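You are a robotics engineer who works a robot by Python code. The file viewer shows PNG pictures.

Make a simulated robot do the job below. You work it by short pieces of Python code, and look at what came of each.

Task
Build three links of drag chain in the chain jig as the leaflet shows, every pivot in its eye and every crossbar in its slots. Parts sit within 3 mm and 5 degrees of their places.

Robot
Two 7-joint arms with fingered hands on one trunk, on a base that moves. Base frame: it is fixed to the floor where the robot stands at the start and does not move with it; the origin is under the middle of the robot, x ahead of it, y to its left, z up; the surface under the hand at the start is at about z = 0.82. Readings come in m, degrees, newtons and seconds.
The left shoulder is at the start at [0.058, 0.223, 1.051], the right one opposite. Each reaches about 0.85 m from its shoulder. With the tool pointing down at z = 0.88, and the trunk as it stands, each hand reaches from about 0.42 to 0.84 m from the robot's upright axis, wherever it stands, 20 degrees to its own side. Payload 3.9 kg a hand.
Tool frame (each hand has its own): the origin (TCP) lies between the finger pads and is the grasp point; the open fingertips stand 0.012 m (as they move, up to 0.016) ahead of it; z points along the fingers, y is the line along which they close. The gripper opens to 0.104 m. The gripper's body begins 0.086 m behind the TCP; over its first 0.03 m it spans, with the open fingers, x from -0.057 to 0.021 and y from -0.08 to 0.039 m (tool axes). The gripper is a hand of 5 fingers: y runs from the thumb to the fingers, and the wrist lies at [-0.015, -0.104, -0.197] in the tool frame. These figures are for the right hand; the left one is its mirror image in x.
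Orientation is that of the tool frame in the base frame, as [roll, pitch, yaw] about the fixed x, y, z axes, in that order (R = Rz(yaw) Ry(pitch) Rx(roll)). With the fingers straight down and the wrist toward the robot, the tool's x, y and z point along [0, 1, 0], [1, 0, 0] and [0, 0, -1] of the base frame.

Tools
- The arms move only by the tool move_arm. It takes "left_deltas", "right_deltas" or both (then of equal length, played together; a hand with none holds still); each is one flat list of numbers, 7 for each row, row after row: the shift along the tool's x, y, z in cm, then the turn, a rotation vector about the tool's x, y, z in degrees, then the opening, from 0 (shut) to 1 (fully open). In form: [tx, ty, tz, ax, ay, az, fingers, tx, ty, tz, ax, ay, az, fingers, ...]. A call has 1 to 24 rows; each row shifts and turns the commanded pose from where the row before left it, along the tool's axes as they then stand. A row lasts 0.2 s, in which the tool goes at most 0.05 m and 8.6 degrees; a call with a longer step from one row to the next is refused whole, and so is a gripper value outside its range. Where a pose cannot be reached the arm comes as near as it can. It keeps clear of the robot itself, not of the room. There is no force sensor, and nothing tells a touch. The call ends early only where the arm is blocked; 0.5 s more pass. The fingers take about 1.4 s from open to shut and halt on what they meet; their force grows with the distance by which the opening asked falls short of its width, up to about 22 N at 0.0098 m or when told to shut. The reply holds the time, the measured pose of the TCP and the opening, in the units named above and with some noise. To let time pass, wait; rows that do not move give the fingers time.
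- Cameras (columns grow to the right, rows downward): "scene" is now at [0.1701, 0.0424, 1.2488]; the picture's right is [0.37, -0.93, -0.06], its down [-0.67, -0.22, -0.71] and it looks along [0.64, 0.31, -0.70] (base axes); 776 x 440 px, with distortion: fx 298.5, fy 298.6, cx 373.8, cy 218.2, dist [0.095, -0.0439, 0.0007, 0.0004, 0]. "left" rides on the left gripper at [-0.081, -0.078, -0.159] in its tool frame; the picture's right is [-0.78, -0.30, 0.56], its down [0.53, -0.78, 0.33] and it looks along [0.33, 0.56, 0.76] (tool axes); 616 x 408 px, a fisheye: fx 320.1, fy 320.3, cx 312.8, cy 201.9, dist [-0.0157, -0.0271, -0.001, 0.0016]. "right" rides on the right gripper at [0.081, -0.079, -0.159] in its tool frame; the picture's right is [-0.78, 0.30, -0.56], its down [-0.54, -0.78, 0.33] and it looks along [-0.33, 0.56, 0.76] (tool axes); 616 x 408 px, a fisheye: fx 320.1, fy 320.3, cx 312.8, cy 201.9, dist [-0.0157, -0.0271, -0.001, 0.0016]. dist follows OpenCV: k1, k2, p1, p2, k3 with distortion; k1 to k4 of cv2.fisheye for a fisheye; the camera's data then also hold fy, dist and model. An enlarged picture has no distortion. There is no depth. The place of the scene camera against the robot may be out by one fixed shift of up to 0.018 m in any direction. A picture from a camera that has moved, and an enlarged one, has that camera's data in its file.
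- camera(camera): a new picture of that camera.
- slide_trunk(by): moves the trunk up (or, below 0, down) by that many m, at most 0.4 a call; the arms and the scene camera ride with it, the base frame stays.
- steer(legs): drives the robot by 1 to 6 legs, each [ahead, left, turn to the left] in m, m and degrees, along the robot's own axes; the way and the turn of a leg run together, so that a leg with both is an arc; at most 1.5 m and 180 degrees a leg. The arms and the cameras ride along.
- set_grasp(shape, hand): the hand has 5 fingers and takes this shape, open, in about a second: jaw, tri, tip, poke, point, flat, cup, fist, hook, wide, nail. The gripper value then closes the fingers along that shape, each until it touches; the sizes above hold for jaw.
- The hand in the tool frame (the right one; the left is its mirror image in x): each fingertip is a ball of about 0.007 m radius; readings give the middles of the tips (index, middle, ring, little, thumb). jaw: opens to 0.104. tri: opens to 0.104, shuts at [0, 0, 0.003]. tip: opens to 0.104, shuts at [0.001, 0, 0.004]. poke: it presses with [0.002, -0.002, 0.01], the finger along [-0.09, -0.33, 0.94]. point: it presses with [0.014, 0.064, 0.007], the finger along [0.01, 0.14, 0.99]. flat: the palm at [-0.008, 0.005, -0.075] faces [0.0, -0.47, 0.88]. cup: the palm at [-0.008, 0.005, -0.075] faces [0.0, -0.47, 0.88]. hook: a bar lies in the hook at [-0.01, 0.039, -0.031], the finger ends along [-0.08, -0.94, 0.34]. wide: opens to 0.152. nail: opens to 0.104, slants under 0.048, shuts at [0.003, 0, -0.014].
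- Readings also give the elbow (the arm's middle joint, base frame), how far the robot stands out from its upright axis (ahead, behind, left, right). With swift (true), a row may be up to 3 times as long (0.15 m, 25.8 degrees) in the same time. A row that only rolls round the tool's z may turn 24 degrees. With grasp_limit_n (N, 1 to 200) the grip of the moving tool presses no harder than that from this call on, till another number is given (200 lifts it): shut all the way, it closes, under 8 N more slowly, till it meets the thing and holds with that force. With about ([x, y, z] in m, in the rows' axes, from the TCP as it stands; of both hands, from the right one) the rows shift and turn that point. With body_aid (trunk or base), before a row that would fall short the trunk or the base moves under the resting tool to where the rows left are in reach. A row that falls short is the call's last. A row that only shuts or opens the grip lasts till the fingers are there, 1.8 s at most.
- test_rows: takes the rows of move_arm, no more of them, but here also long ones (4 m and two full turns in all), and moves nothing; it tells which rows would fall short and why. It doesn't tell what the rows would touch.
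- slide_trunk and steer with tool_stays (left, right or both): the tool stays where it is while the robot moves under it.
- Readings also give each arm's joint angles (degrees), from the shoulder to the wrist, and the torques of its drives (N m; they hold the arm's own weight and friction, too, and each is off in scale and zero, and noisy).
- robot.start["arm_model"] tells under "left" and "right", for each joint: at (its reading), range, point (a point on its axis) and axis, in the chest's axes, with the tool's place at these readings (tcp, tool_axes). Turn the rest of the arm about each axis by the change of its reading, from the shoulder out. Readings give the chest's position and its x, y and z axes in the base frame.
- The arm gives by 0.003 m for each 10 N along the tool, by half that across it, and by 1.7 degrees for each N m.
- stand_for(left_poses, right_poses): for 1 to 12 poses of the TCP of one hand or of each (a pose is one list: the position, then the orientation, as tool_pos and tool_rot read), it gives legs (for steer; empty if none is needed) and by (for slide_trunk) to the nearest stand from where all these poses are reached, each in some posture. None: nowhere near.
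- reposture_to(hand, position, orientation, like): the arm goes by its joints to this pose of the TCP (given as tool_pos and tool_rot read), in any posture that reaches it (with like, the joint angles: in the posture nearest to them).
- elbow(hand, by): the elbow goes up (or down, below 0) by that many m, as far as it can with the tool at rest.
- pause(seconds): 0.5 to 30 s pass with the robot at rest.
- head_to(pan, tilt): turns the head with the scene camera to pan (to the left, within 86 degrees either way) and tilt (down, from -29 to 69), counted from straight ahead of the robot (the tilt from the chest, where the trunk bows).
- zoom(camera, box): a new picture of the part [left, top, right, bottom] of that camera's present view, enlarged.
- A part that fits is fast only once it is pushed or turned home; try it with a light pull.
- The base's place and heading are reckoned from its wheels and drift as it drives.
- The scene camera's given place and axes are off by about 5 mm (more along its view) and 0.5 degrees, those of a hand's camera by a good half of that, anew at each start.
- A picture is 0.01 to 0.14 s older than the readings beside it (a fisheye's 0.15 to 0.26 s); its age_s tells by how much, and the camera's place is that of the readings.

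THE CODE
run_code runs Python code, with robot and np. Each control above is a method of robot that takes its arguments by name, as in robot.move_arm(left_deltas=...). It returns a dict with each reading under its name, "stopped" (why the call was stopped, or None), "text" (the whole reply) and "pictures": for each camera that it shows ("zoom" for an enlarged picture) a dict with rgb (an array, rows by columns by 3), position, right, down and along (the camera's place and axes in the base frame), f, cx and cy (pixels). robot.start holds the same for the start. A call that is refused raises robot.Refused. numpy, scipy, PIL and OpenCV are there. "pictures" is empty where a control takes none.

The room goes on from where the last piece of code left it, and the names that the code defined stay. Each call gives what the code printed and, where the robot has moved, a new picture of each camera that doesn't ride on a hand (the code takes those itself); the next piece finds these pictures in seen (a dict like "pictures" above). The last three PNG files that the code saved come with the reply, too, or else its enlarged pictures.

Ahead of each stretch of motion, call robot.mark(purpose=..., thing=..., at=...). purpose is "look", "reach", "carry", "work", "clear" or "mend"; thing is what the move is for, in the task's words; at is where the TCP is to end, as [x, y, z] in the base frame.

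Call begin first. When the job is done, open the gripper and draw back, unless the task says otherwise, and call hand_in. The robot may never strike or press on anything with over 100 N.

Request:
begin()

```text
The code runs in /workdir/runs/start0.
t: 0.0
left_tool_pos: [0.3119, 0.3729, 1.1033]
left_tool_rot: [-179.9, 0.1, 90.1]
left_finger_gap: 0.1036
left_shape: jaw
left_fingertips: [[-0.0054, 0.0579, 0.003], [0.0108, 0.0585, 0.0039], [0.0286, 0.0598, 0.0005], [0.0425, 0.0569, -0.0189], [-0.0005, -0.0588, 0.0021]]
left_joint angles: [54.4, 119.1, -3.0, 123.5, 117.3, -79.0, 28.0]
left_joint torques: [0.99, 6.22, 4.7, -3.55, -0.38, 0.56, -0.03]
left_elbow: [-0.0398, 0.5082, 1.177]
right_tool_pos: [0.4292, 0.0782, 1.086]
right_tool_rot: [-179.9, 0.0, 89.9]
right_finger_gap: 0.1036
right_shape: jaw
right_fingertips: [[0.0052, 0.0587, 0.0028], [-0.0113, 0.0582, 0.0046], [-0.0274, 0.0591, 0.0003], [-0.0428, 0.0571, -0.0189], [0.0011, -0.0585, 0.0025]]
right_joint angles: [129.0, 5.3, -77.0, 95.2, -96.5, 102.8, -91.5]
right_joint torques: [14.14, 3.01, 5.35, -2.24, -0.74, -0.07, -0.04]
right_elbow: [0.3439, -0.2335, 1.2187]
trunk travel left (down, up): [-0.175, 0.216]
robot x, y, heading: [-0.0004, 0.0016, 0.2]
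stands out: [0.506, 0.424, 0.591, 0.288]
chest position: [0.0191, 0.0015, 1.0573]
chest axes: [[0.986, -0.0003, -0.167], [0.0, 1.0, -0.0021], [0.167, 0.002, 0.986]]
head pan, tilt: [22.3, 36.0]
at 0 s; pictures: scene
```

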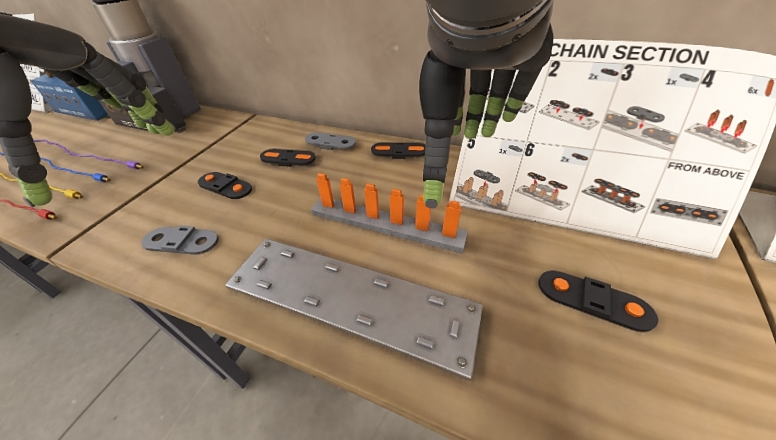

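```python
from PIL import Image
print(robot.start.keys())
print(robot.start['arm_model'])
p=robot.start['pictures']['scene']
print({k:v for k,v in p.items() if k!='rgb'})
r=robot.zoom(camera='scene',box=[450,30,776,270])
print(r['text'])
z=r['pictures']['zoom']; print(z['rgb'].shape,{k:v for k,v in z.items() if k!='rgb'})
Image.fromarray(z['rgb']).save('z1.png')
r=robot.zoom(camera='scene',box=[130,110,430,280])
Image.fromarray(r['pictures']['zoom']['rgb']).save('z2.png')
r=robot.zoom(camera='scene',box=[210,220,510,390])
Image.fromarray(r['pictures']['zoom']['rgb']).save('z3.png')
```

```text
dict_keys(['stopped', 'text', 't', 'left_tool_pos', 'left_tool_rot', 'left_finger_gap', 'left_shape', 'left_fingertips', 'left_joint angles', 'left_joint torques', 'left_elbow', 'right_tool_pos', 'right_tool_rot', 'right_finger_gap', 'right_shape', 'right_fingertips', 'right_joint angles', 'right_joint torques', 'right_elbow', 'trunk travel left (down, up)', 'robot x, y, heading', 'stands out', 'chest position', 'chest axes', 'head pan, tilt', 'pictures', 'arm_model'])
{'left': {'at': [54.37, 119.06, -3.01, 123.47, 117.28, -79.04, 27.96], 'range': [[-66.0, 170.0], [-23.0, 147.0], [-147.0, 147.0], [2.0, 144.0], [-164.0, 164.0], [-115.0, 115.0], [-172.0, 172.0]], 'point': [[0.0394, 0.1514, 0.0009], [0.0394, 0.2209, 0.001], [0.0005, 0.3067, 0.029], [-0.0777, 0.5075, 0.1099], [-0.0065, 0.4777, 0.1715], [0.1445, 0.3828, 0.2739], [0.1845, 0.3829, 0.2362]], 'axis': [[0.0003, -1.0, -0.002], [0.5822, -0.0015, 0.8131], [0.3952, -0.8734, -0.2845], [0.679, 0.4863, -0.55], [-0.7341, 0.4616, -0.4981], [-0.3216, -0.8823, -0.3437], [-0.7268, -0.0027, 0.6869]], 'slides': [False, False, False, False, False, False, False], 'tcp': [0.2804, 0.3684, 0.0969], 'tool_axes': [[-0.0005, 1.0, 0.0033], [0.9859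, 0.0, 0.1671], [0.1671, 0.0034, -0.9859]]}, 'right': {'at': [129.0, 5.26, -76.99, 95.24, -96.54, 102.83, -91.52], 'range': [[-66.0, 170.0], [-23.0, 147.0], [-147.0, 147.0], [2.0, 144.0], [-164.0, 164.0], [-115.0, 115.0], [-172.0, 172.0]], 'point': [[0.0395, -0.1557, 0.0002], [0.0395, -0.2252, 0.0001], [0.1155, -0.2343, 0.0617], [0.2915, -0.2362, 0.2101], [0.2929, -0.142, 0.2399], [0.2635, 0.0583, 0.2759], [0.3034, 0.0585, 0.2381]], 'axis': [[0.0003, -1.0, -0.002], [0.6297, 0.0018, -0.7769], [0.7736, -0.0926, 0.6268], [-0.6294, -0.226, 0.7435], [-0.1432, 0.9741, 0.1749], [-0.687, 0.0294, -0.726], [0.7264, 0.0022, -0.6873]], 'slides': [False, False, False, False, False, False, False], 'tcp': [0.3993, 0.0739, 0.0989], 'tool_axes': [[0.0005, 1.0, 0.0036], [0.986, -0.0011, 0.1665], [0.1665, 0.0035, -0.986]]}}
{'position': array([0.1701, 0.0424, 1.2488]), 'right': array([ 0.3744, -0.9252, -0.0615]), 'down': array([-0.6708, -0.2244, -0.7069]), 'along': array([ 0.6402,  0.3059, -0.7046]), 'f': 298.5, 'cx': 373.8, 'cy': 218.2, 'fy': 298.6, 'dist': array([ 0.095 , -0.0439,  0.0007,  0.0004,  0.    ]), 'model': 'radial', 'age_s': 0.019}
1.83 times; it has an f, cx and cy of its own
(443, 776, 3) {'position': array([0.1701, 0.0424, 1.2488]), 'right': array([ 0.3744, -0.9252, -0.0615]), 'down': array([-0.6708, -0.2244, -0.7069]), 'along': array([ 0.6402,  0.3059, -0.7046]), 'f': 547.0, 'cx': -26.6, 'cy': 348.4, 'age_s': 0.019}
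at 0 s; pictures: z1.png, z2.png, z3.png
```

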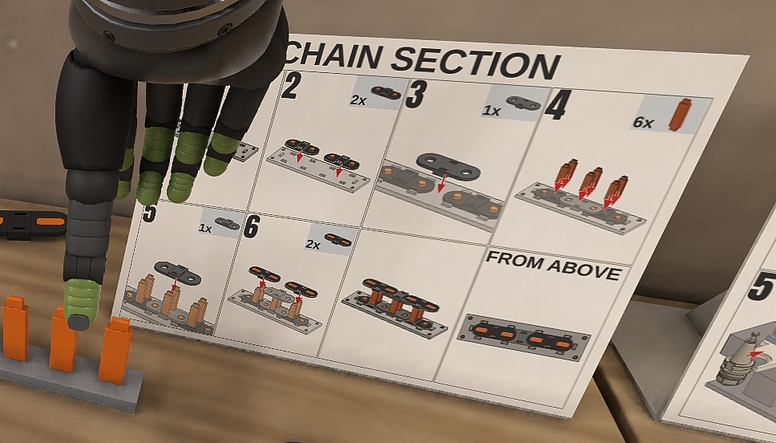

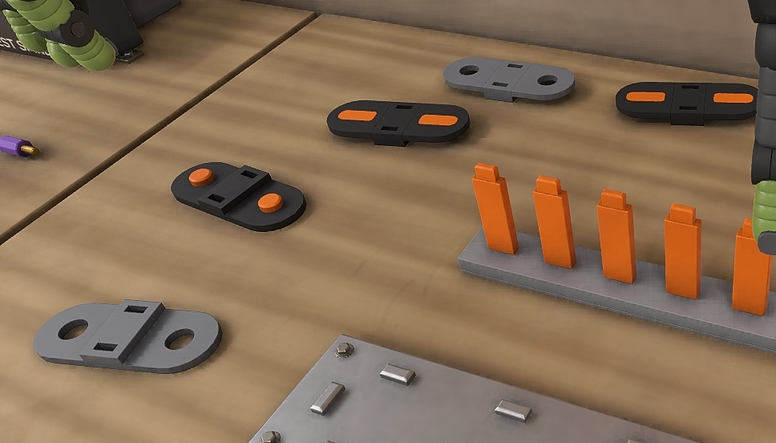

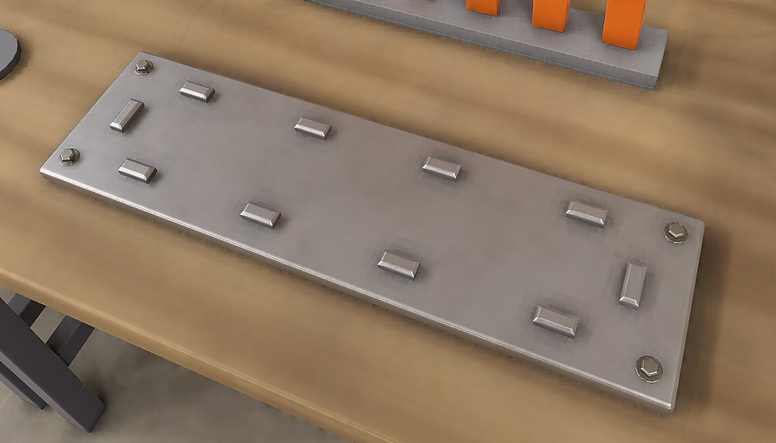

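```python
def zm(box,name=None,cam='scene'):
    r=robot.zoom(camera=cam,box=box)
    z=r['pictures']['zoom']
    if name: Image.fromarray(z['rgb']).save(name)
    return z
a=zm([525,55,655,150]);b=zm([615,55,755,160]);c=zm([450,130,585,230]);d=zm([560,140,745,255])
def tile(ims,name,cols=2):
    h=max(i.shape[0] for i in ims);w=max(i.shape[1] for i in ims)
    rows=(len(ims)+cols-1)//cols
    o=np.zeros((h*rows,w*cols,3),np.uint8)
    for k,i in enumerate(ims):
        o[(k//cols)*h:(k//cols)*h+i.shape[0],(k%cols)*w:(k%cols)*w+i.shape[1]]=i
    Image.fromarray(o).save(name)
tile([x['rgb'] for x in (a,b,c,d)],'z1.png')
```

```text
at 0 s; pictures: z1.png
```

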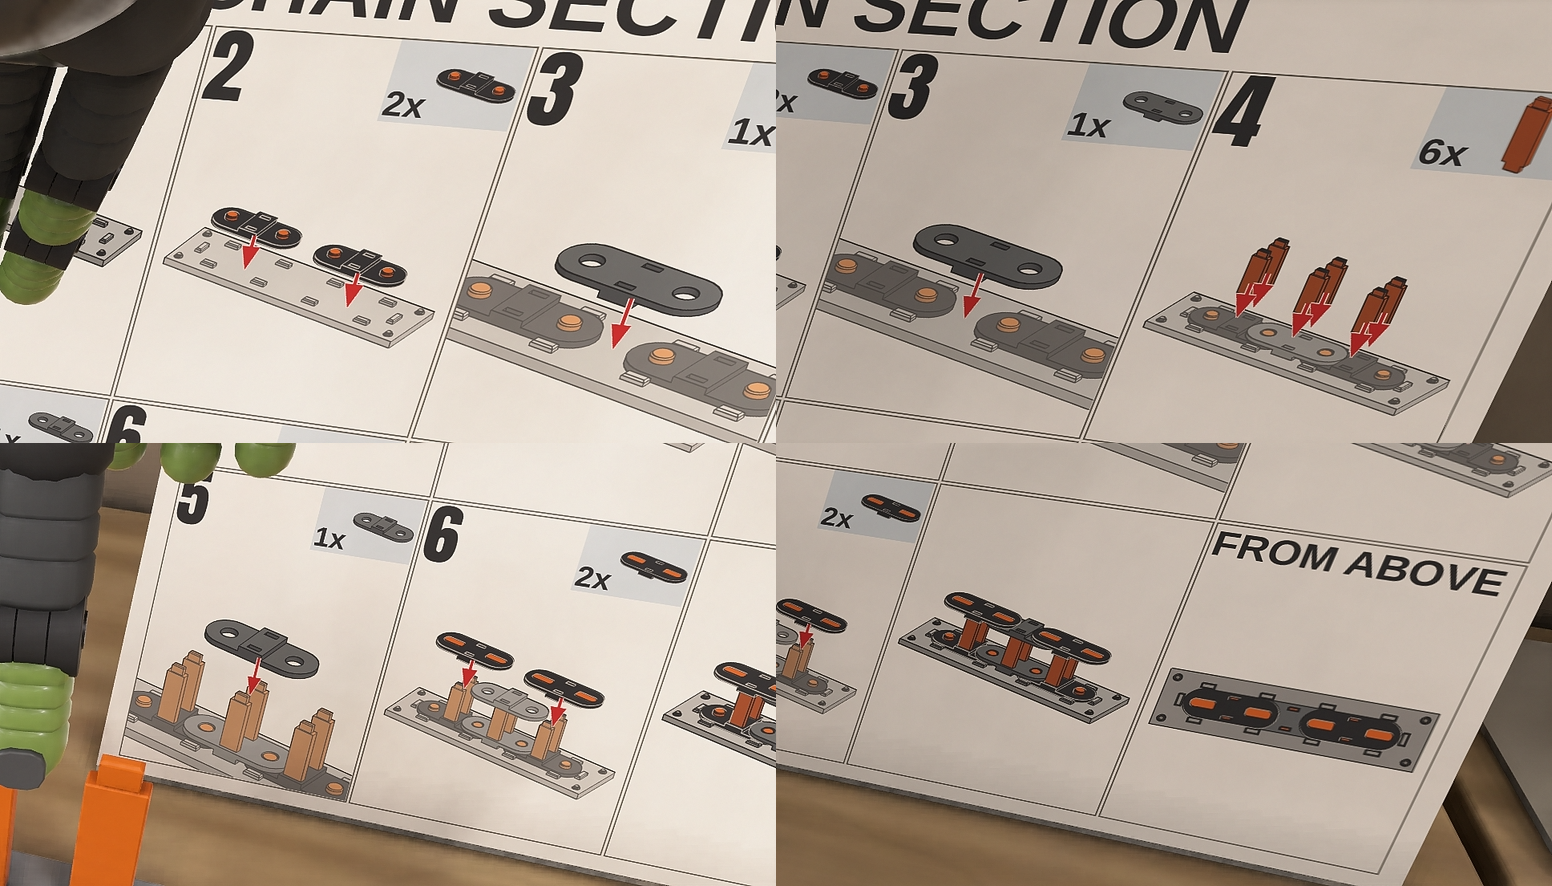

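```python
L0=robot.camera(camera='left')['pictures']['left'];R0=robot.camera(camera='right')['pictures']['right']
print({k:v for k,v in L0.items() if k!='rgb'});print({k:v for k,v in R0.items() if k!='rgb'})
Image.fromarray(L0['rgb']).save('z1.png');Image.fromarray(R0['rgb']).save('z2.png')
```

```text
{'position': array([0.2348, 0.2941, 1.2622]), 'right': array([-0.2965, -0.777 , -0.5553]), 'down': array([-0.7769,  0.5344, -0.333 ]), 'along': array([ 0.5554,  0.3327, -0.7621]), 'f': 320.1, 'cx': 312.8, 'cy': 201.9, 'fy': 320.3, 'dist': array([-0.0157, -0.0271, -0.001 ,  0.0016]), 'model': 'fisheye', 'age_s': 0.215}
{'position': array([0.3506, 0.1589, 1.2457]), 'right': array([ 0.2962, -0.7765,  0.5562]), 'down': array([-0.7779, -0.5341, -0.3312]), 'along': array([ 0.5542, -0.3346, -0.7622]), 'f': 320.1, 'cx': 312.8, 'cy': 201.9, 'fy': 320.3, 'dist': array([-0.0157, -0.0271, -0.001 ,  0.0016]), 'model': 'fisheye', 'age_s': 0.185}
at 0 s; pictures: z1.png, z2.png
```

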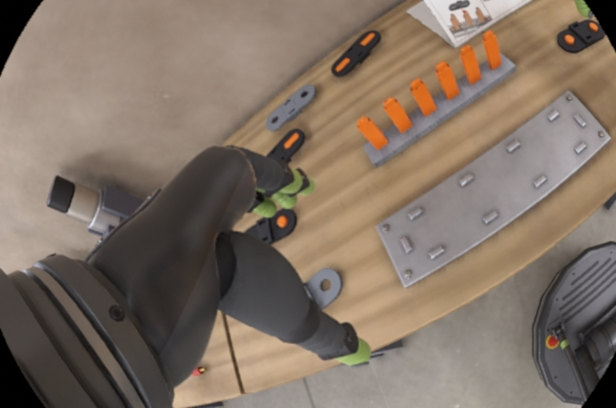

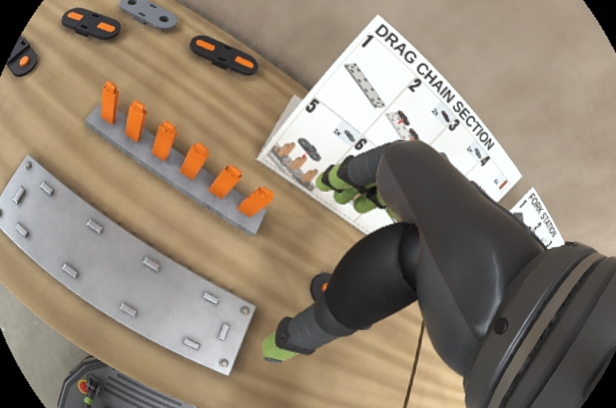

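```python
import cv2
from scipy.spatial.transform import Rotation as Rot
from scipy.optimize import least_squares
np.set_printoptions(precision=4,suppress=True,linewidth=160)
def camR(c):
    R=np.array([c['right'],c['down'],c['along']],float)
    u,s,vt=np.linalg.svd(R); return u@vt
def proj(c,P):
    P=np.atleast_2d(np.asarray(P,float)); Q=(P-c['position'])@camR(c).T
    x=Q[:,0]/Q[:,2];y=Q[:,1]/Q[:,2]
    m=c.get('model')
    if m=='fisheye':
        r=np.hypot(Q[:,0],Q[:,1]);th=np.arctan2(r,Q[:,2]);k=c['dist']
        td=th*(1+k[0]*th**2+k[1]*th**4+k[2]*th**6+k[3]*th**8)
        x=td*Q[:,0]/np.maximum(r,1e-12);y=td*Q[:,1]/np.maximum(r,1e-12)
    elif m=='radial':
        k1,k2,p1,p2,k3=c['dist'];r2=x*x+y*y;d=1+k1*r2+k2*r2**2+k3*r2**3
        x,y=x*d+2*p1*x*y+p2*(r2+2*x*x),y*d+p1*(r2+2*y*y)+2*p2*x*y
    return np.c_[c['f']*x+c['cx'],c.get('fy',c['f'])*y+c['cy']]
def ray(c,uv):
    uv=np.atleast_2d(np.asarray(uv,float));m=c.get('model')
    K=np.array([[c['f'],0,c['cx']],[0,c.get('fy',c['f']),c['cy']],[0,0,1]])
    if m=='fisheye': n=cv2.fisheye.undistortPoints(uv.reshape(-1,1,2),K,np.array(c['dist'])).reshape(-1,2)
    elif m=='radial': n=cv2.undistortPointsIter(uv.reshape(-1,1,2),K,np.array(c['dist']),None,None,(3,50,1e-9)).reshape(-1,2)
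    else: n=(uv-[c['cx'],c['cy']])/c['f']
    d=np.c_[n,np.ones(len(n))]@camR(c); return d/np.linalg.norm(d,axis=1)[:,None]
def onz(c,uv,z):
    d=ray(c,uv);t=(z-c['position'][2])/d[:,2];return c['position']+d*t[:,None]
def tri(obs):
    A=np.zeros((3,3));b=np.zeros(3)
    for c,uv in obs:
        d=ray(c,uv)[0];M=np.eye(3)-np.outer(d,d);A+=M;b+=M@c['position']
    X=np.linalg.solve(A,b)
    return X,[round(float(np.linalg.norm(np.cross(X-c['position'],ray(c,uv)[0])))*1000,2) for c,uv in obs]
def ortho(c,z,xr,yr,res=0.0005,grid=0.02):
    xs=np.arange(xr[1],xr[0],-res);ys=np.arange(yr[1],yr[0],-res)
    X,Y=np.meshgrid(xs,ys,indexing='ij')
    uv=proj(c,np.c_[X.ravel(),Y.ravel(),np.full(X.size,z)]).astype(np.float32)
    im=cv2.remap(c['rgb'],uv[:,0].reshape(X.shape),uv[:,1].reshape(X.shape),cv2.INTER_CUBIC)
    if grid:
        ov=im.copy()
        for x in np.arange(np.ceil(xr[0]/grid)*grid,xr[1],grid):
            r=int(round((xr[1]-x)/res));cv2.line(ov,(0,r),(im.shape[1],r),(0,255,255),1)
        for y in np.arange(np.ceil(yr[0]/grid)*grid,yr[1],grid):
            r=int(round((yr[1]-y)/res));cv2.line(ov,(r,0),(r,im.shape[0]),(0,255,255),1)
        im=cv2.addWeighted(im,0.75,ov,0.25,0)
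        for x in np.arange(np.ceil(xr[0]/grid)*grid,xr[1],grid):
            r=int(round((xr[1]-x)/res));cv2.putText(im,'%.2f'%x,(2,r),0,0.35,(255,255,255),1)
        for y in np.arange(np.ceil(yr[0]/grid)*grid,yr[1],grid):
            r=int(round((yr[1]-y)/res));cv2.putText(im,'%.2f'%y,(r-14,10),0,0.35,(255,255,255),1)
    return im
S0=robot.camera(camera='scene')['pictures']['scene']
def sv(im,name): Image.fromarray(im).save(name)
for c,n in((S0,1),(L0,2),(R0,3)):
    sv(ortho(c,0.825,(0.25,0.75),(-0.2,0.6),0.0007,0.05),'z%d.png'%n)
```

```text
at 0 s; pictures: z1.png, z2.png, z3.png
```

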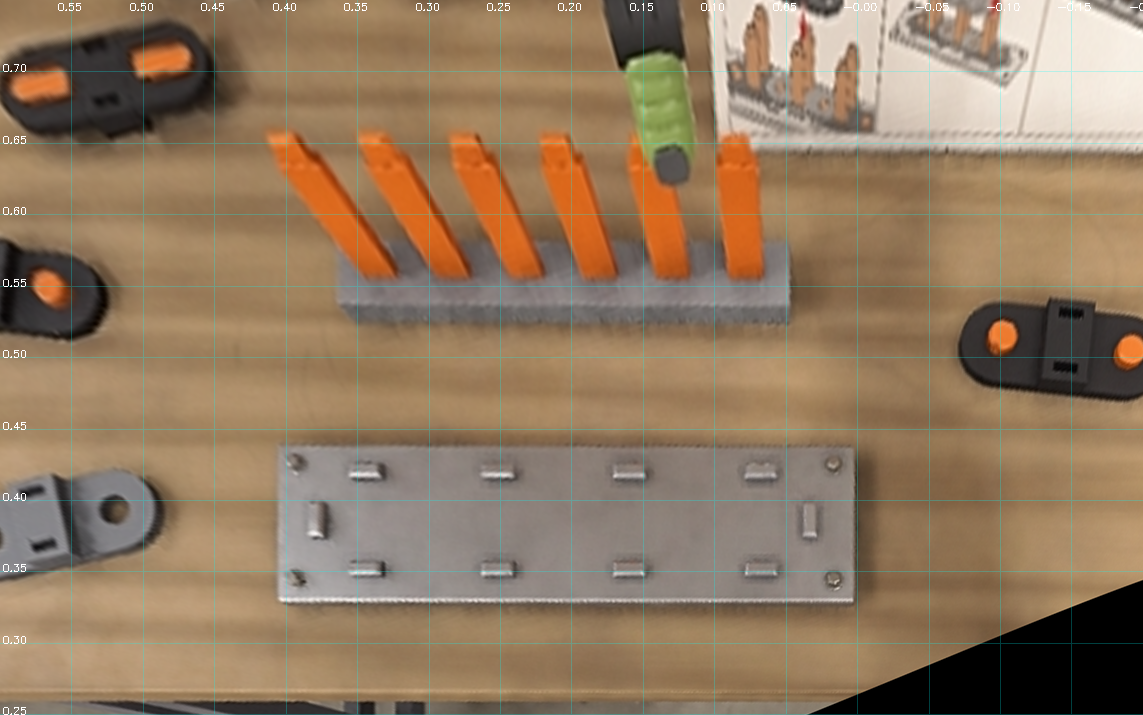

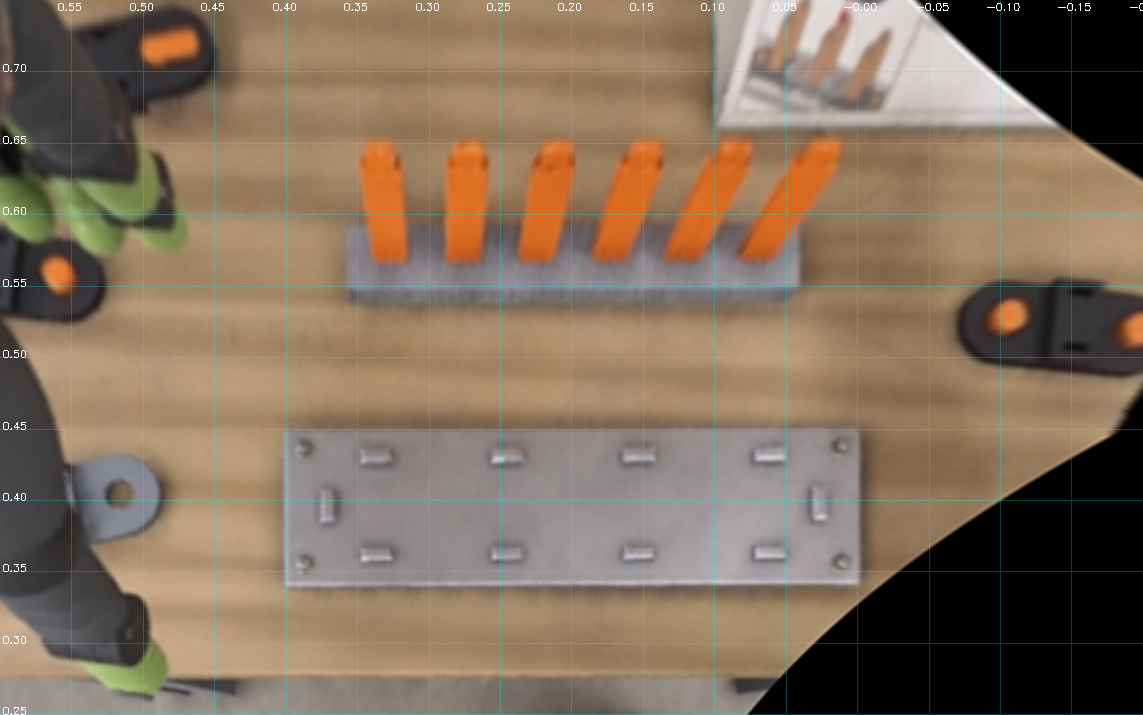

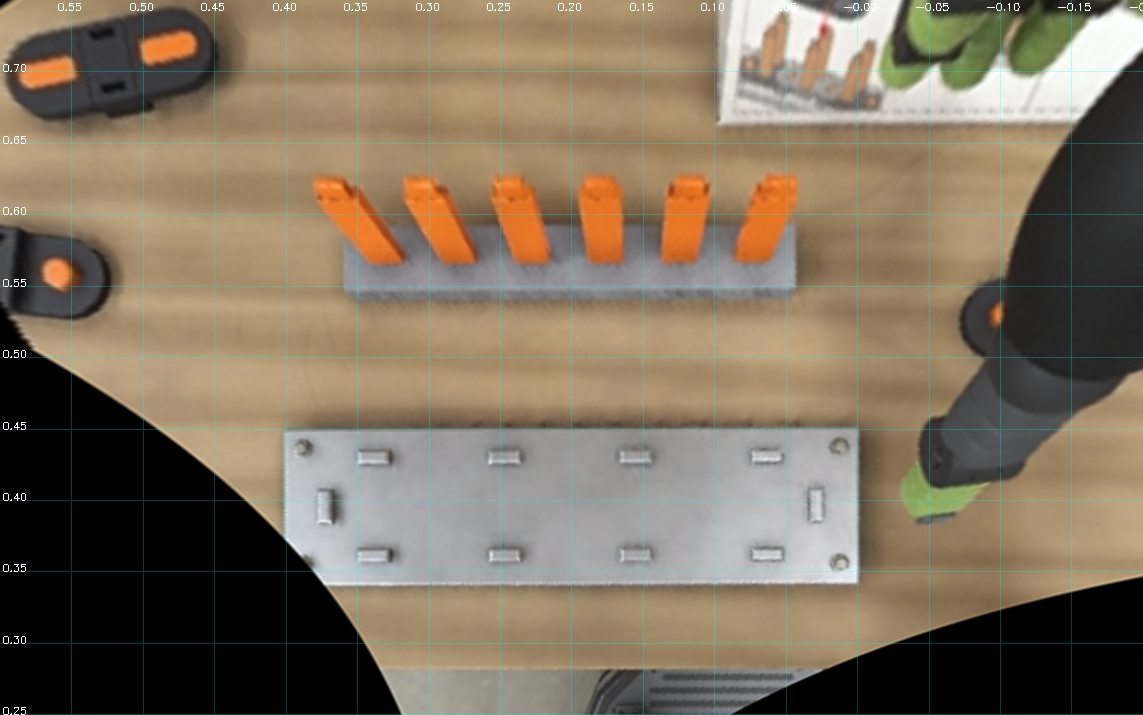

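```python
Z={}
Z['pr']=zm([535,262,665,338]);Z['gl']=zm([125,203,255,277]);Z['bl']=zm([160,147,290,221]);Z['far']=zm([250,115,380,189])
tile([Z[k]['rgb'] for k in ('pr','gl','bl','far')],'z1.png')
Z['rk1']=zm([300,165,430,239]);Z['rk2']=zm([365,185,495,259]);Z['j1']=zm([215,232,345,306]);Z['j2']=zm([375,290,505,384])
tile([Z[k]['rgb'] for k in ('rk1','rk2','j1','j2')],'z2.png')
```

```text
at 0 s; pictures: z1.png, z2.png
```

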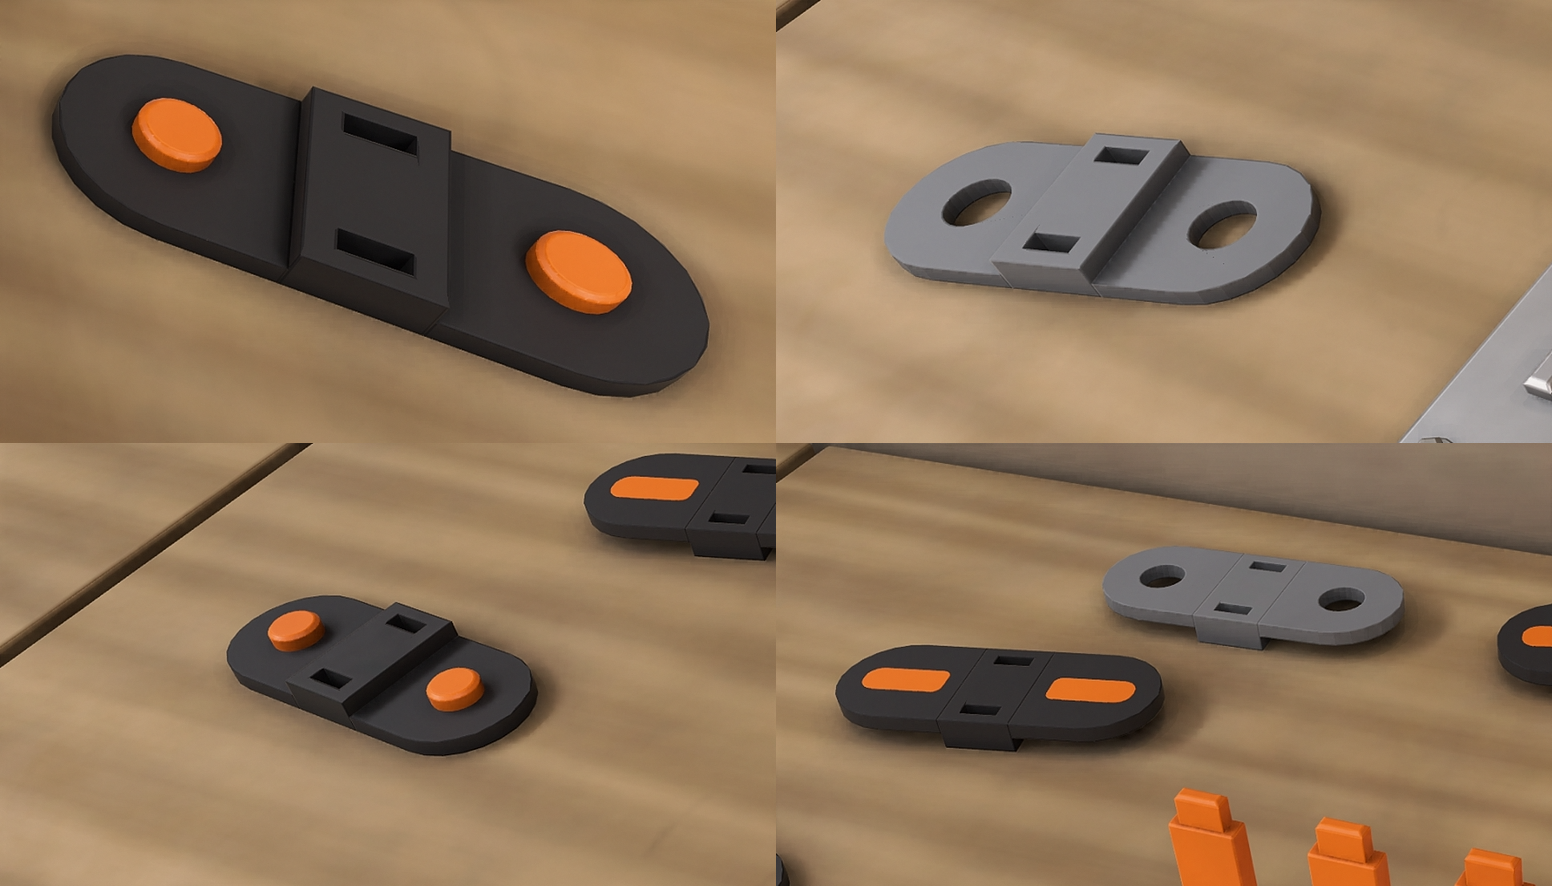

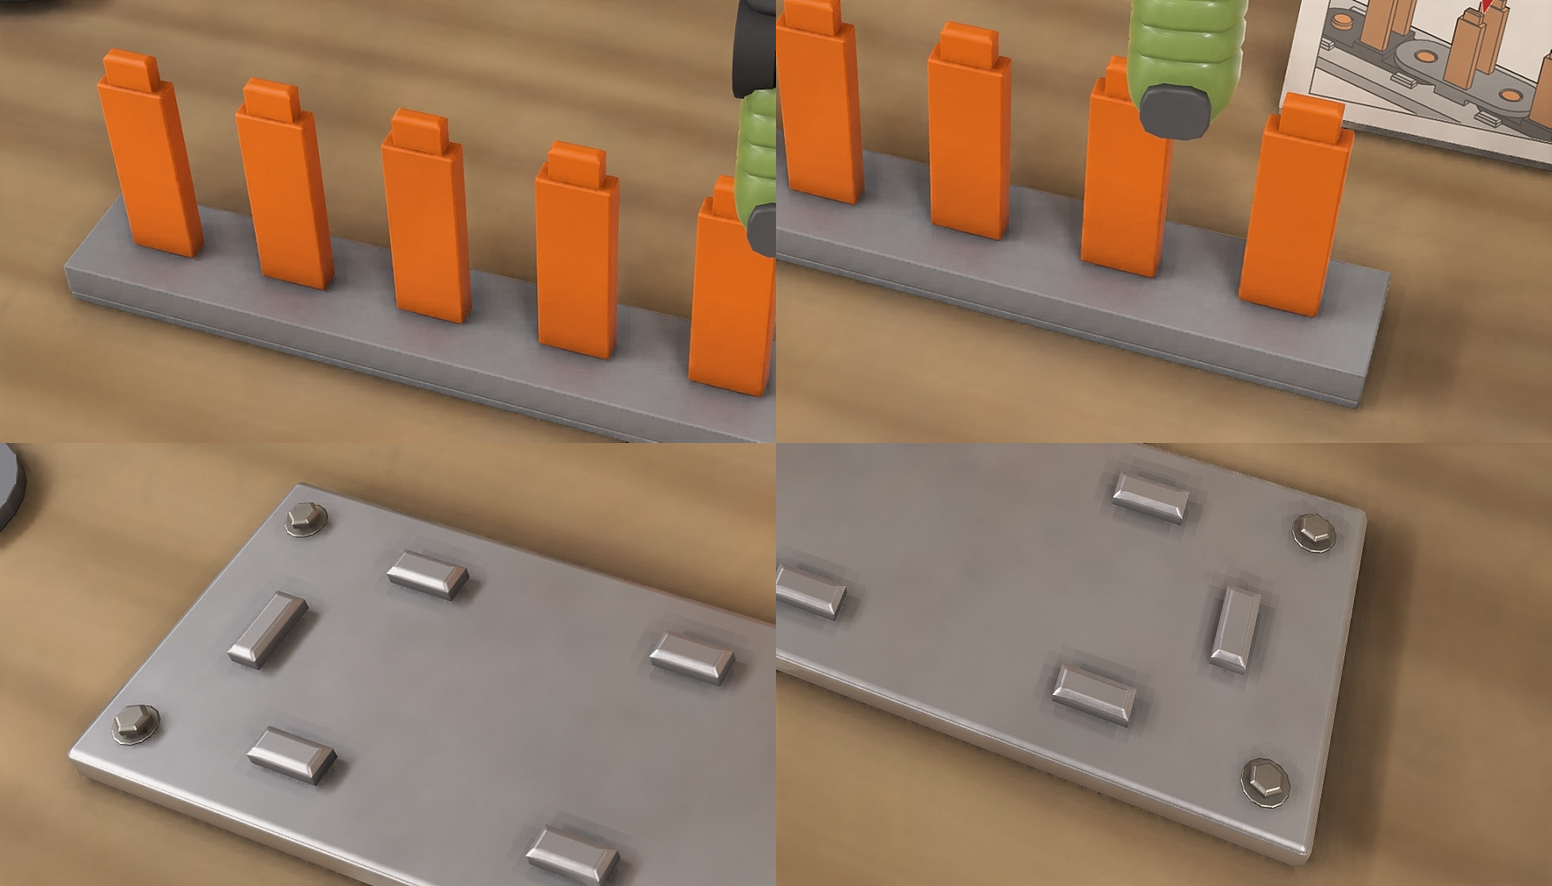

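```python
def zoom_at(cam,c,P,mag=6):
    H,W=c['rgb'].shape[:2]
    u,v=proj(c,P)[0]; w=W/mag;h=H/mag
    l=min(max(u-w/2,0),W-w);t=min(max(v-h/2,0),H-h)
    return robot.zoom(camera=cam,box=[int(l),int(t),int(l+w),int(t+h)])['pictures']['zoom']
z=zoom_at('right',R0,[0.437,0.012,0.828]);print({k:v for k,v in z.items() if k!='rgb'},z['rgb'].shape)
z2=zoom_at('left',L0,[0.437,0.012,0.828]);print({k:v for k,v in z2.items() if k!='rgb'})
z3=zoom_at('right',R0,[0.56,0.175,0.89]);z4=zoom_at('left',L0,[0.56,0.175,0.89])
tile([z['rgb'],z2['rgb'],z3['rgb'],z4['rgb']],'z1.png')
sv(ortho(S0,0.83,(0.3,1.0),(-0.3,0.75),0.001,0.05),'z2.png')
```

```text
{'position': array([0.3506, 0.1589, 1.2457]), 'right': array([ 0.2962, -0.7765,  0.5562]), 'down': array([-0.7779, -0.5341, -0.3312]), 'along': array([ 0.5542, -0.3346, -0.7622]), 'f': 1665.2, 'cx': 705.1, 'cy': -310.0, 'age_s': 0.185} (616, 616, 3)
{'position': array([0.2348, 0.2941, 1.2622]), 'right': array([-0.2965, -0.777 , -0.5553]), 'down': array([-0.7769,  0.5344, -0.333 ]), 'along': array([ 0.5554,  0.3327, -0.7621]), 'f': 579.6, 'cx': -434.7, 'cy': 625.1, 'age_s': 0.215}
at 0 s; pictures: z1.png, z2.png
```

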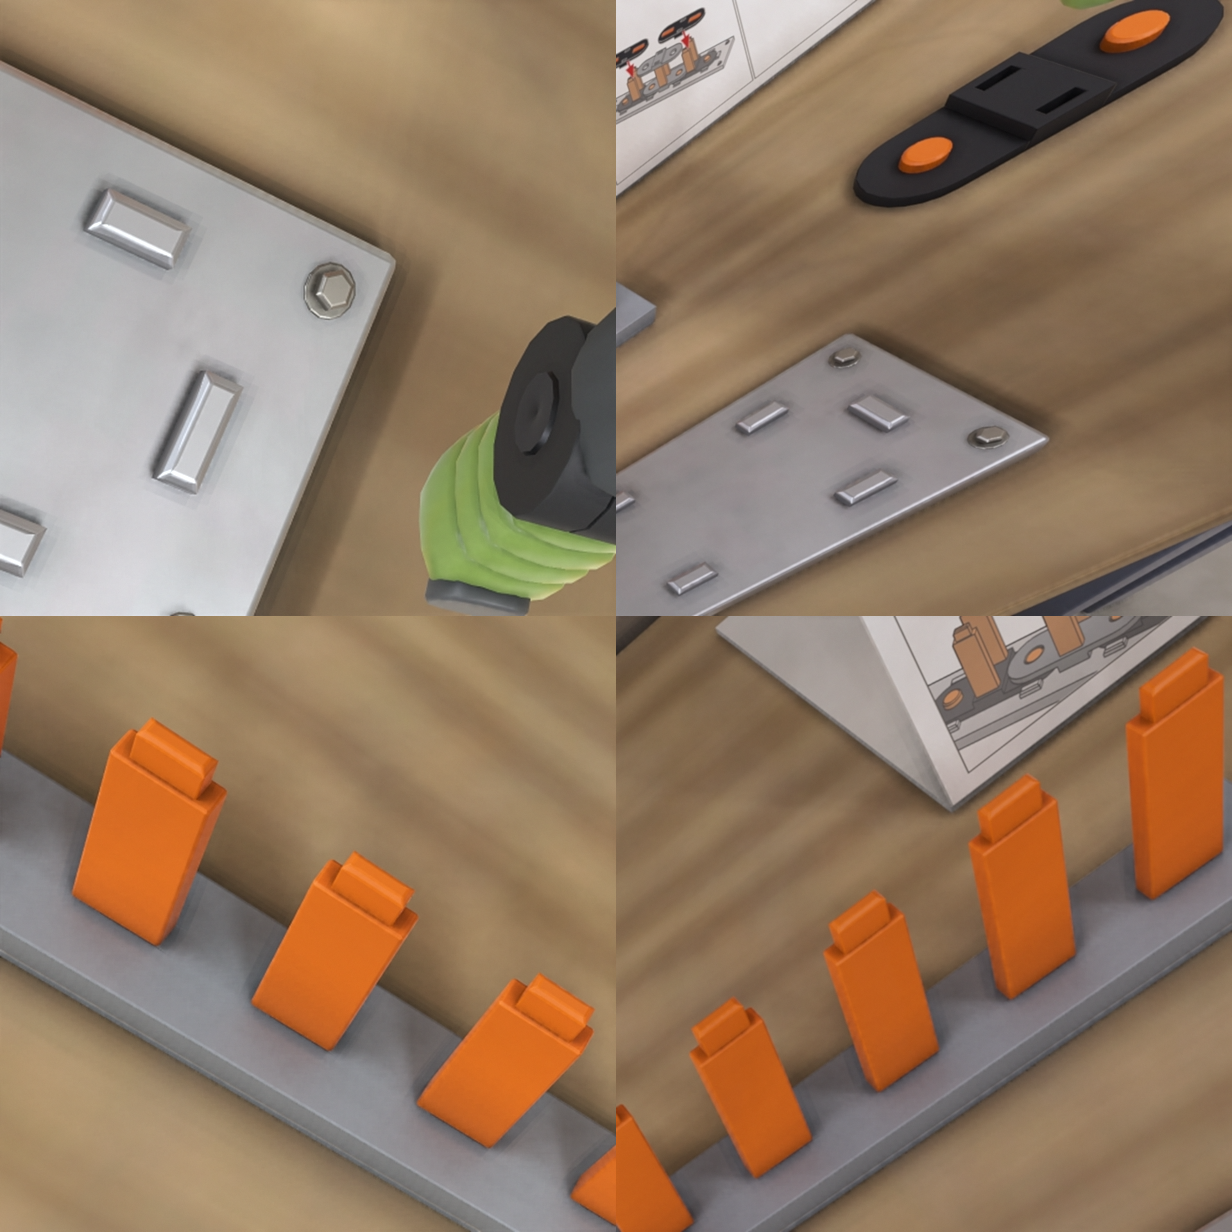

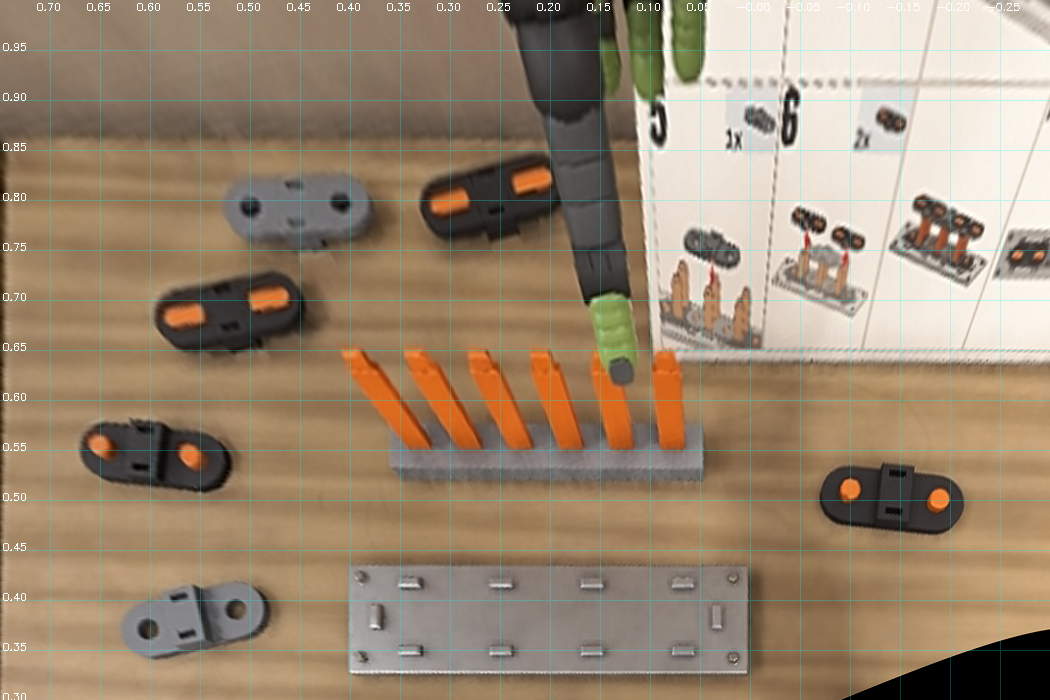

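```python
def patch(c,P,half=0.015,res=0.0001,cross=True,label=None):
    im=ortho(c,P[2],(P[0]-half,P[0]+half-1e-9),(P[1]-half,P[1]+half-1e-9),res,0).copy()
    n=int(round(half/res))
    if cross:
        ov=im.copy()
        for k in range(-n//50*50,n+1,50):
            cv2.line(ov,(n+k,0),(n+k,2*n),(0,255,255) if k else (255,0,255),1);cv2.line(ov,(0,n+k),(2*n,n+k),(0,255,255) if k else (255,0,255),1)
        im=cv2.addWeighted(im,0.7,ov,0.3,0)
    if label: cv2.putText(im,label,(3,14),0,0.45,(255,255,0),1)
    return im
C0={'scene':S0,'left':L0,'right':R0}
feat={'bFR':[0.436,0.012,0.831],'bNR':[0.354,0.012,0.831],'bFL':[0.435,0.387,0.831],'bNL':[0.353,0.387,0.831],'pivR':[0.527,-0.103,0.831]}
ZF={};ims=[];PP={}
for cam in C0:
    for k,P in feat.items():
        P=np.array(P)+([-0.011,0.003,0] if cam=='scene' else 0)
        ZF[cam,k]=zoom_at(cam,C0[cam],P,8);PP[cam,k]=P
        ims.append(patch(ZF[cam,k],P,label=cam+' '+k))
tile(ims,'z1.png',5)
```

```text
at 0 s; pictures: z1.png
```

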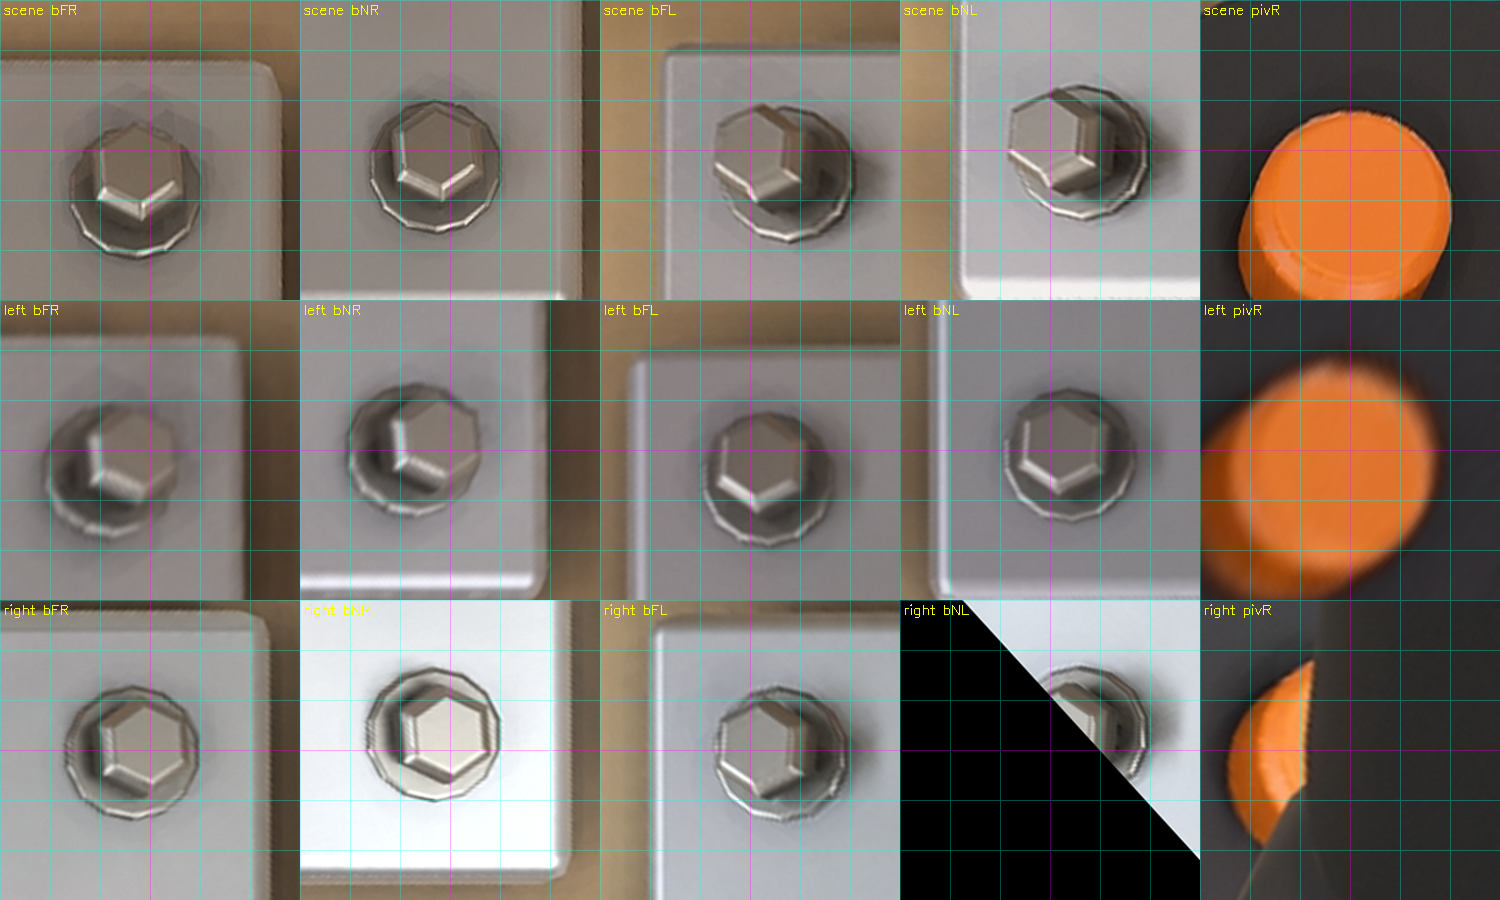

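```python
OBS=[]  # (cam, picture, name, uv)
def addobs(cam,k,px,half=0.015,res=0.0001):
    P=PP[cam,k];Q=np.array([P[0]+half-px[1]*res,P[1]+half-px[0]*res,P[2]])
    OBS.append((cam,ZF[cam,k],k,proj(ZF[cam,k],Q)[0]))
for cam,d in {'scene':{'bFR':(141,165),'bNR':(142,151),'bFL':(154,147),'bNL':(148,134),'pivR':(157,194)},
 'left':{'bFR':(138,144),'bNR':(141,136),'bFL':(162,156),'bNL':(161,144),'pivR':(142,158)},
 'right':{'bFR':(149,142),'bNR':(149,133),'bFL':(154,146)}}.items():
    for k,px in d.items(): addobs(cam,k,px)
for k in feat: print(k,tri([(o[1],o[3]) for o in OBS if o[2]==k and o[0]!='scene']) if k not in('bNL','pivR') else '')
# rough crossbar top from the hand cameras' plain pictures
print(tri([(L0,onz(L0,[[0,0]],0)[0][:2]*0+proj(L0,[0.649,0.333,0.825])[0]),(R0,proj(R0,[0.623,0.369,0.825])[0])]))
```

```text
bFR (array([0.4375, 0.0115, 0.8286]), [0.29, 0.29])
bNR (array([0.3558, 0.0115, 0.8291]), [0.15, 0.15])
bFL (array([0.435 , 0.3862, 0.8309]), [0.57, 0.57])
bNL 
pivR 
(array([0.5663, 0.3253, 0.9124]), [0.1, 0.1])
at 0 s; pictures: none, as the robot has not moved
```

```python
feat2={'c1':[0.566,0.325,0.912],'c6':[0.566,0.075,0.912],'gfR':[0.806,0.405,0.831],'gfL':[0.802,0.495,0.831],'pivL':[0.553,0.555,0.831]}
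ims=[]
for cam in C0:
    for k,P in feat2.items():
        P=np.array(P)+([-0.011,0.003,0] if cam=='scene' else 0)
        ZF[cam,k]=zoom_at(cam,C0[cam],P,8);PP[cam,k]=P
        ims.append(patch(ZF[cam,k],P,label=cam+' '+k))
tile(ims,'z1.png',5)
```

```text
at 0 s; pictures: z1.png
```

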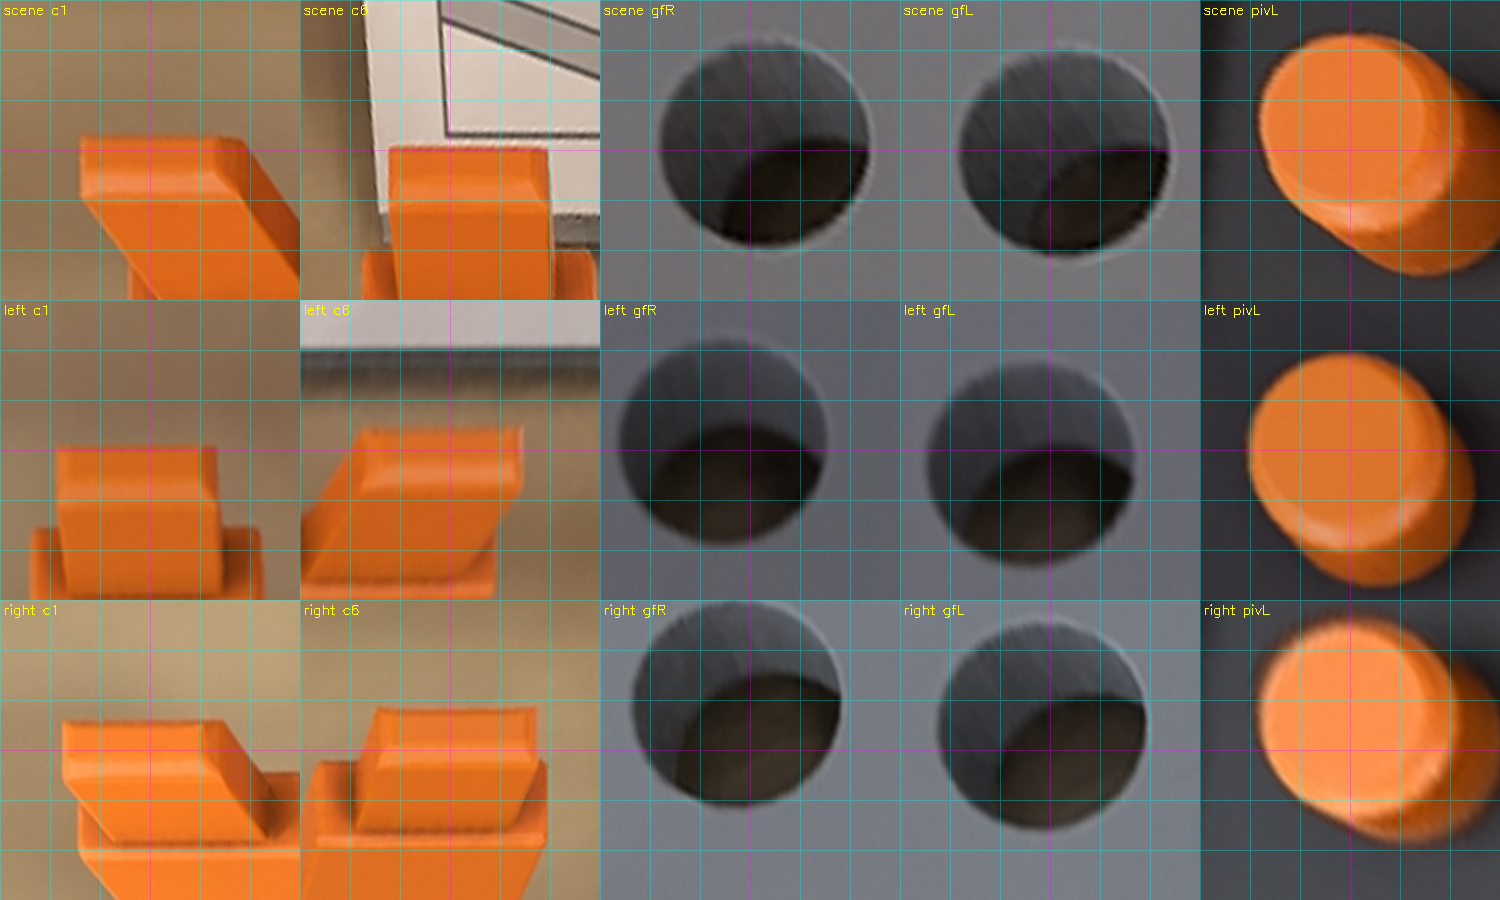

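```python
for cam,d in {'scene':{'c1':(150,154),'c6':(168,164),'gfR':(166,143),'gfL':(165,153),'pivL':(143,118)},
 'left':{'c1':(134,164),'c6':(146,145),'gfR':(124,141),'gfL':(131,164),'pivL':(143,137)},
 'right':{'c1':(132,141),'c6':(161,128),'gfR':(138,103),'gfL':(143,126),'pivL':(142,110)}}.items():
    for k,px in d.items(): addobs(cam,k,px)
def corr(c,x):
    # x: shift (cam axes) and rotation (cam axes)
    R=camR(c);d=dict(c);d['position']=c['position']+R.T@x[:3]
    R2=Rot.from_rotvec(x[3:6]).as_matrix().T@R
    d['right'],d['down'],d['along']=R2;return d
names=list(feat)+list(feat2);P0=np.array([{**feat,**feat2}[k] for k in names])
cams=['scene','left','right']
def res(v):
    X=v[18:].reshape(-1,3);r=[]
    for cam,c,k,uv in OBS:
        cc=corr(c,v[cams.index(cam)*6:][:6]);d=ray(cc,uv)[0];P=X[names.index(k)]-cc['position']
        r+=list(np.cross(P,d)/(0.0005 if k.startswith('piv') else 0.00025))
    r+=list(v[0:3]/0.012)+list(v[3:6]/np.radians(0.4))
    for i in(6,12): r+=list(v[i:i+3]/0.002)+list(v[i+3:i+6]/np.radians(0.3))
    g=lambda k:X[names.index(k)]
    r+=[(g(k)[2]-g('bFR')[2])/0.0001 for k in('bNR','bFL','bNL')]+[(g('c1')[2]-g('c6')[2])/0.0001,(g('gfR')[2]-g('gfL')[2])/0.0002,(g('pivL')[2]-g('pivR')[2])/0.0002]
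    return np.array(r)
s=least_squares(res,np.r_[np.zeros(18),P0.ravel()],x_scale=0.001)
print(s.cost,len(s.fun))
CAL={c:s.x[i*6:i*6+6].copy() for i,c in enumerate(cams)}
for c in cams: print(c,CAL[c][:3]*1000,np.degrees(CAL[c][3:]),camR(C0[c]).T@CAL[c][:3]*1000)
X=dict(zip(names,s.x[18:].reshape(-1,3)))
for k in X: print(k,X[k])
print(np.linalg.norm(X['bFR']-X['bFL']),np.linalg.norm(X['bFR']-X['bNR']),np.linalg.norm(X['c1']-X['c6']),np.linalg.norm(X['gfR']-X['gfL']))
```

```text
2.8945069062137216 108
scene [ 4.4246 -7.411   5.7598] [-0.0024  0.1941 -0.3667] [10.3153 -0.6685  0.908 ]
left [-0.7568 -0.3207 -0.6632] [0.0121 0.057  0.0913] [0.1051 0.196  1.0324]
right [-0.5665  0.7497  0.6484] [-0.0147 -0.0657 -0.0178] [-0.3917 -0.1774 -1.0577]
bFR [0.4358 0.013  0.8317]
bNR [0.3548 0.0128 0.8317]
bFL [0.4343 0.3858 0.8317]
bNL [0.3536 0.386  0.8317]
pivR [ 0.5272 -0.105   0.8289]
c1 [0.5655 0.3264 0.9117]
c6 [0.5669 0.0744 0.9117]
gfR [0.8126 0.408  0.8271]
gfL [0.8064 0.4982 0.8271]
pivL [0.5565 0.5571 0.8289]
0.3727832567229475 0.08094358329843657 0.25200608608388947 0.09042126105345644
at 0 s; pictures: none, as the robot has not moved
```

```python
def cc(cam,c): return corr(c,CAL[cam])
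def view(c,P,yaw=0,hu=0.08,hv=0.04,res=0.000125,grid=0.01,label=None):
    # top view about P; picture right = -u (u along +y at yaw 0), picture up = +v (x at yaw 0)
    a=np.radians(yaw);ev=np.array([np.cos(a),np.sin(a),0]);eu=np.array([-np.sin(a),np.cos(a),0])
    nu=int(round(hu/res));nv=int(round(hv/res))
    V,U=np.meshgrid(-np.arange(-nv,nv)*res,-np.arange(-nu,nu)*res,indexing='ij')
    uv=proj(c,np.asarray(P)+U.reshape(-1,1)*eu+V.reshape(-1,1)*ev).astype(np.float32)
    im=cv2.remap(c['rgb'],uv[:,0].reshape(U.shape),uv[:,1].reshape(U.shape),cv2.INTER_CUBIC)
    if grid:
        ov=im.copy();g=int(round(grid/res))
        for k in range(-(nu//g)*g,nu,g): cv2.line(ov,(nu+k,0),(nu+k,2*nv),(0,255,255) if k else (255,0,255),1)
        for k in range(-(nv//g)*g,nv,g): cv2.line(ov,(0,nv+k),(2*nu,nv+k),(0,255,255) if k else (255,0,255),1)
        im=cv2.addWeighted(im,0.75,ov,0.25,0)
    if label: cv2.putText(im,label,(3,14),0,0.45,(255,255,0),1)
    return im
def gam(im,g=0.55): return (255*(im/255.)**g).astype(np.uint8)
a=view(cc('scene',Z['pr']),[0.522,-0.150,0.8289],-6.5)
b=view(cc('scene',Z['gl']),[0.396,0.551,0.8289],13)
tile([gam(a),b],'z1.png',1)
```

```text
at 0 s; pictures: z1.png
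```

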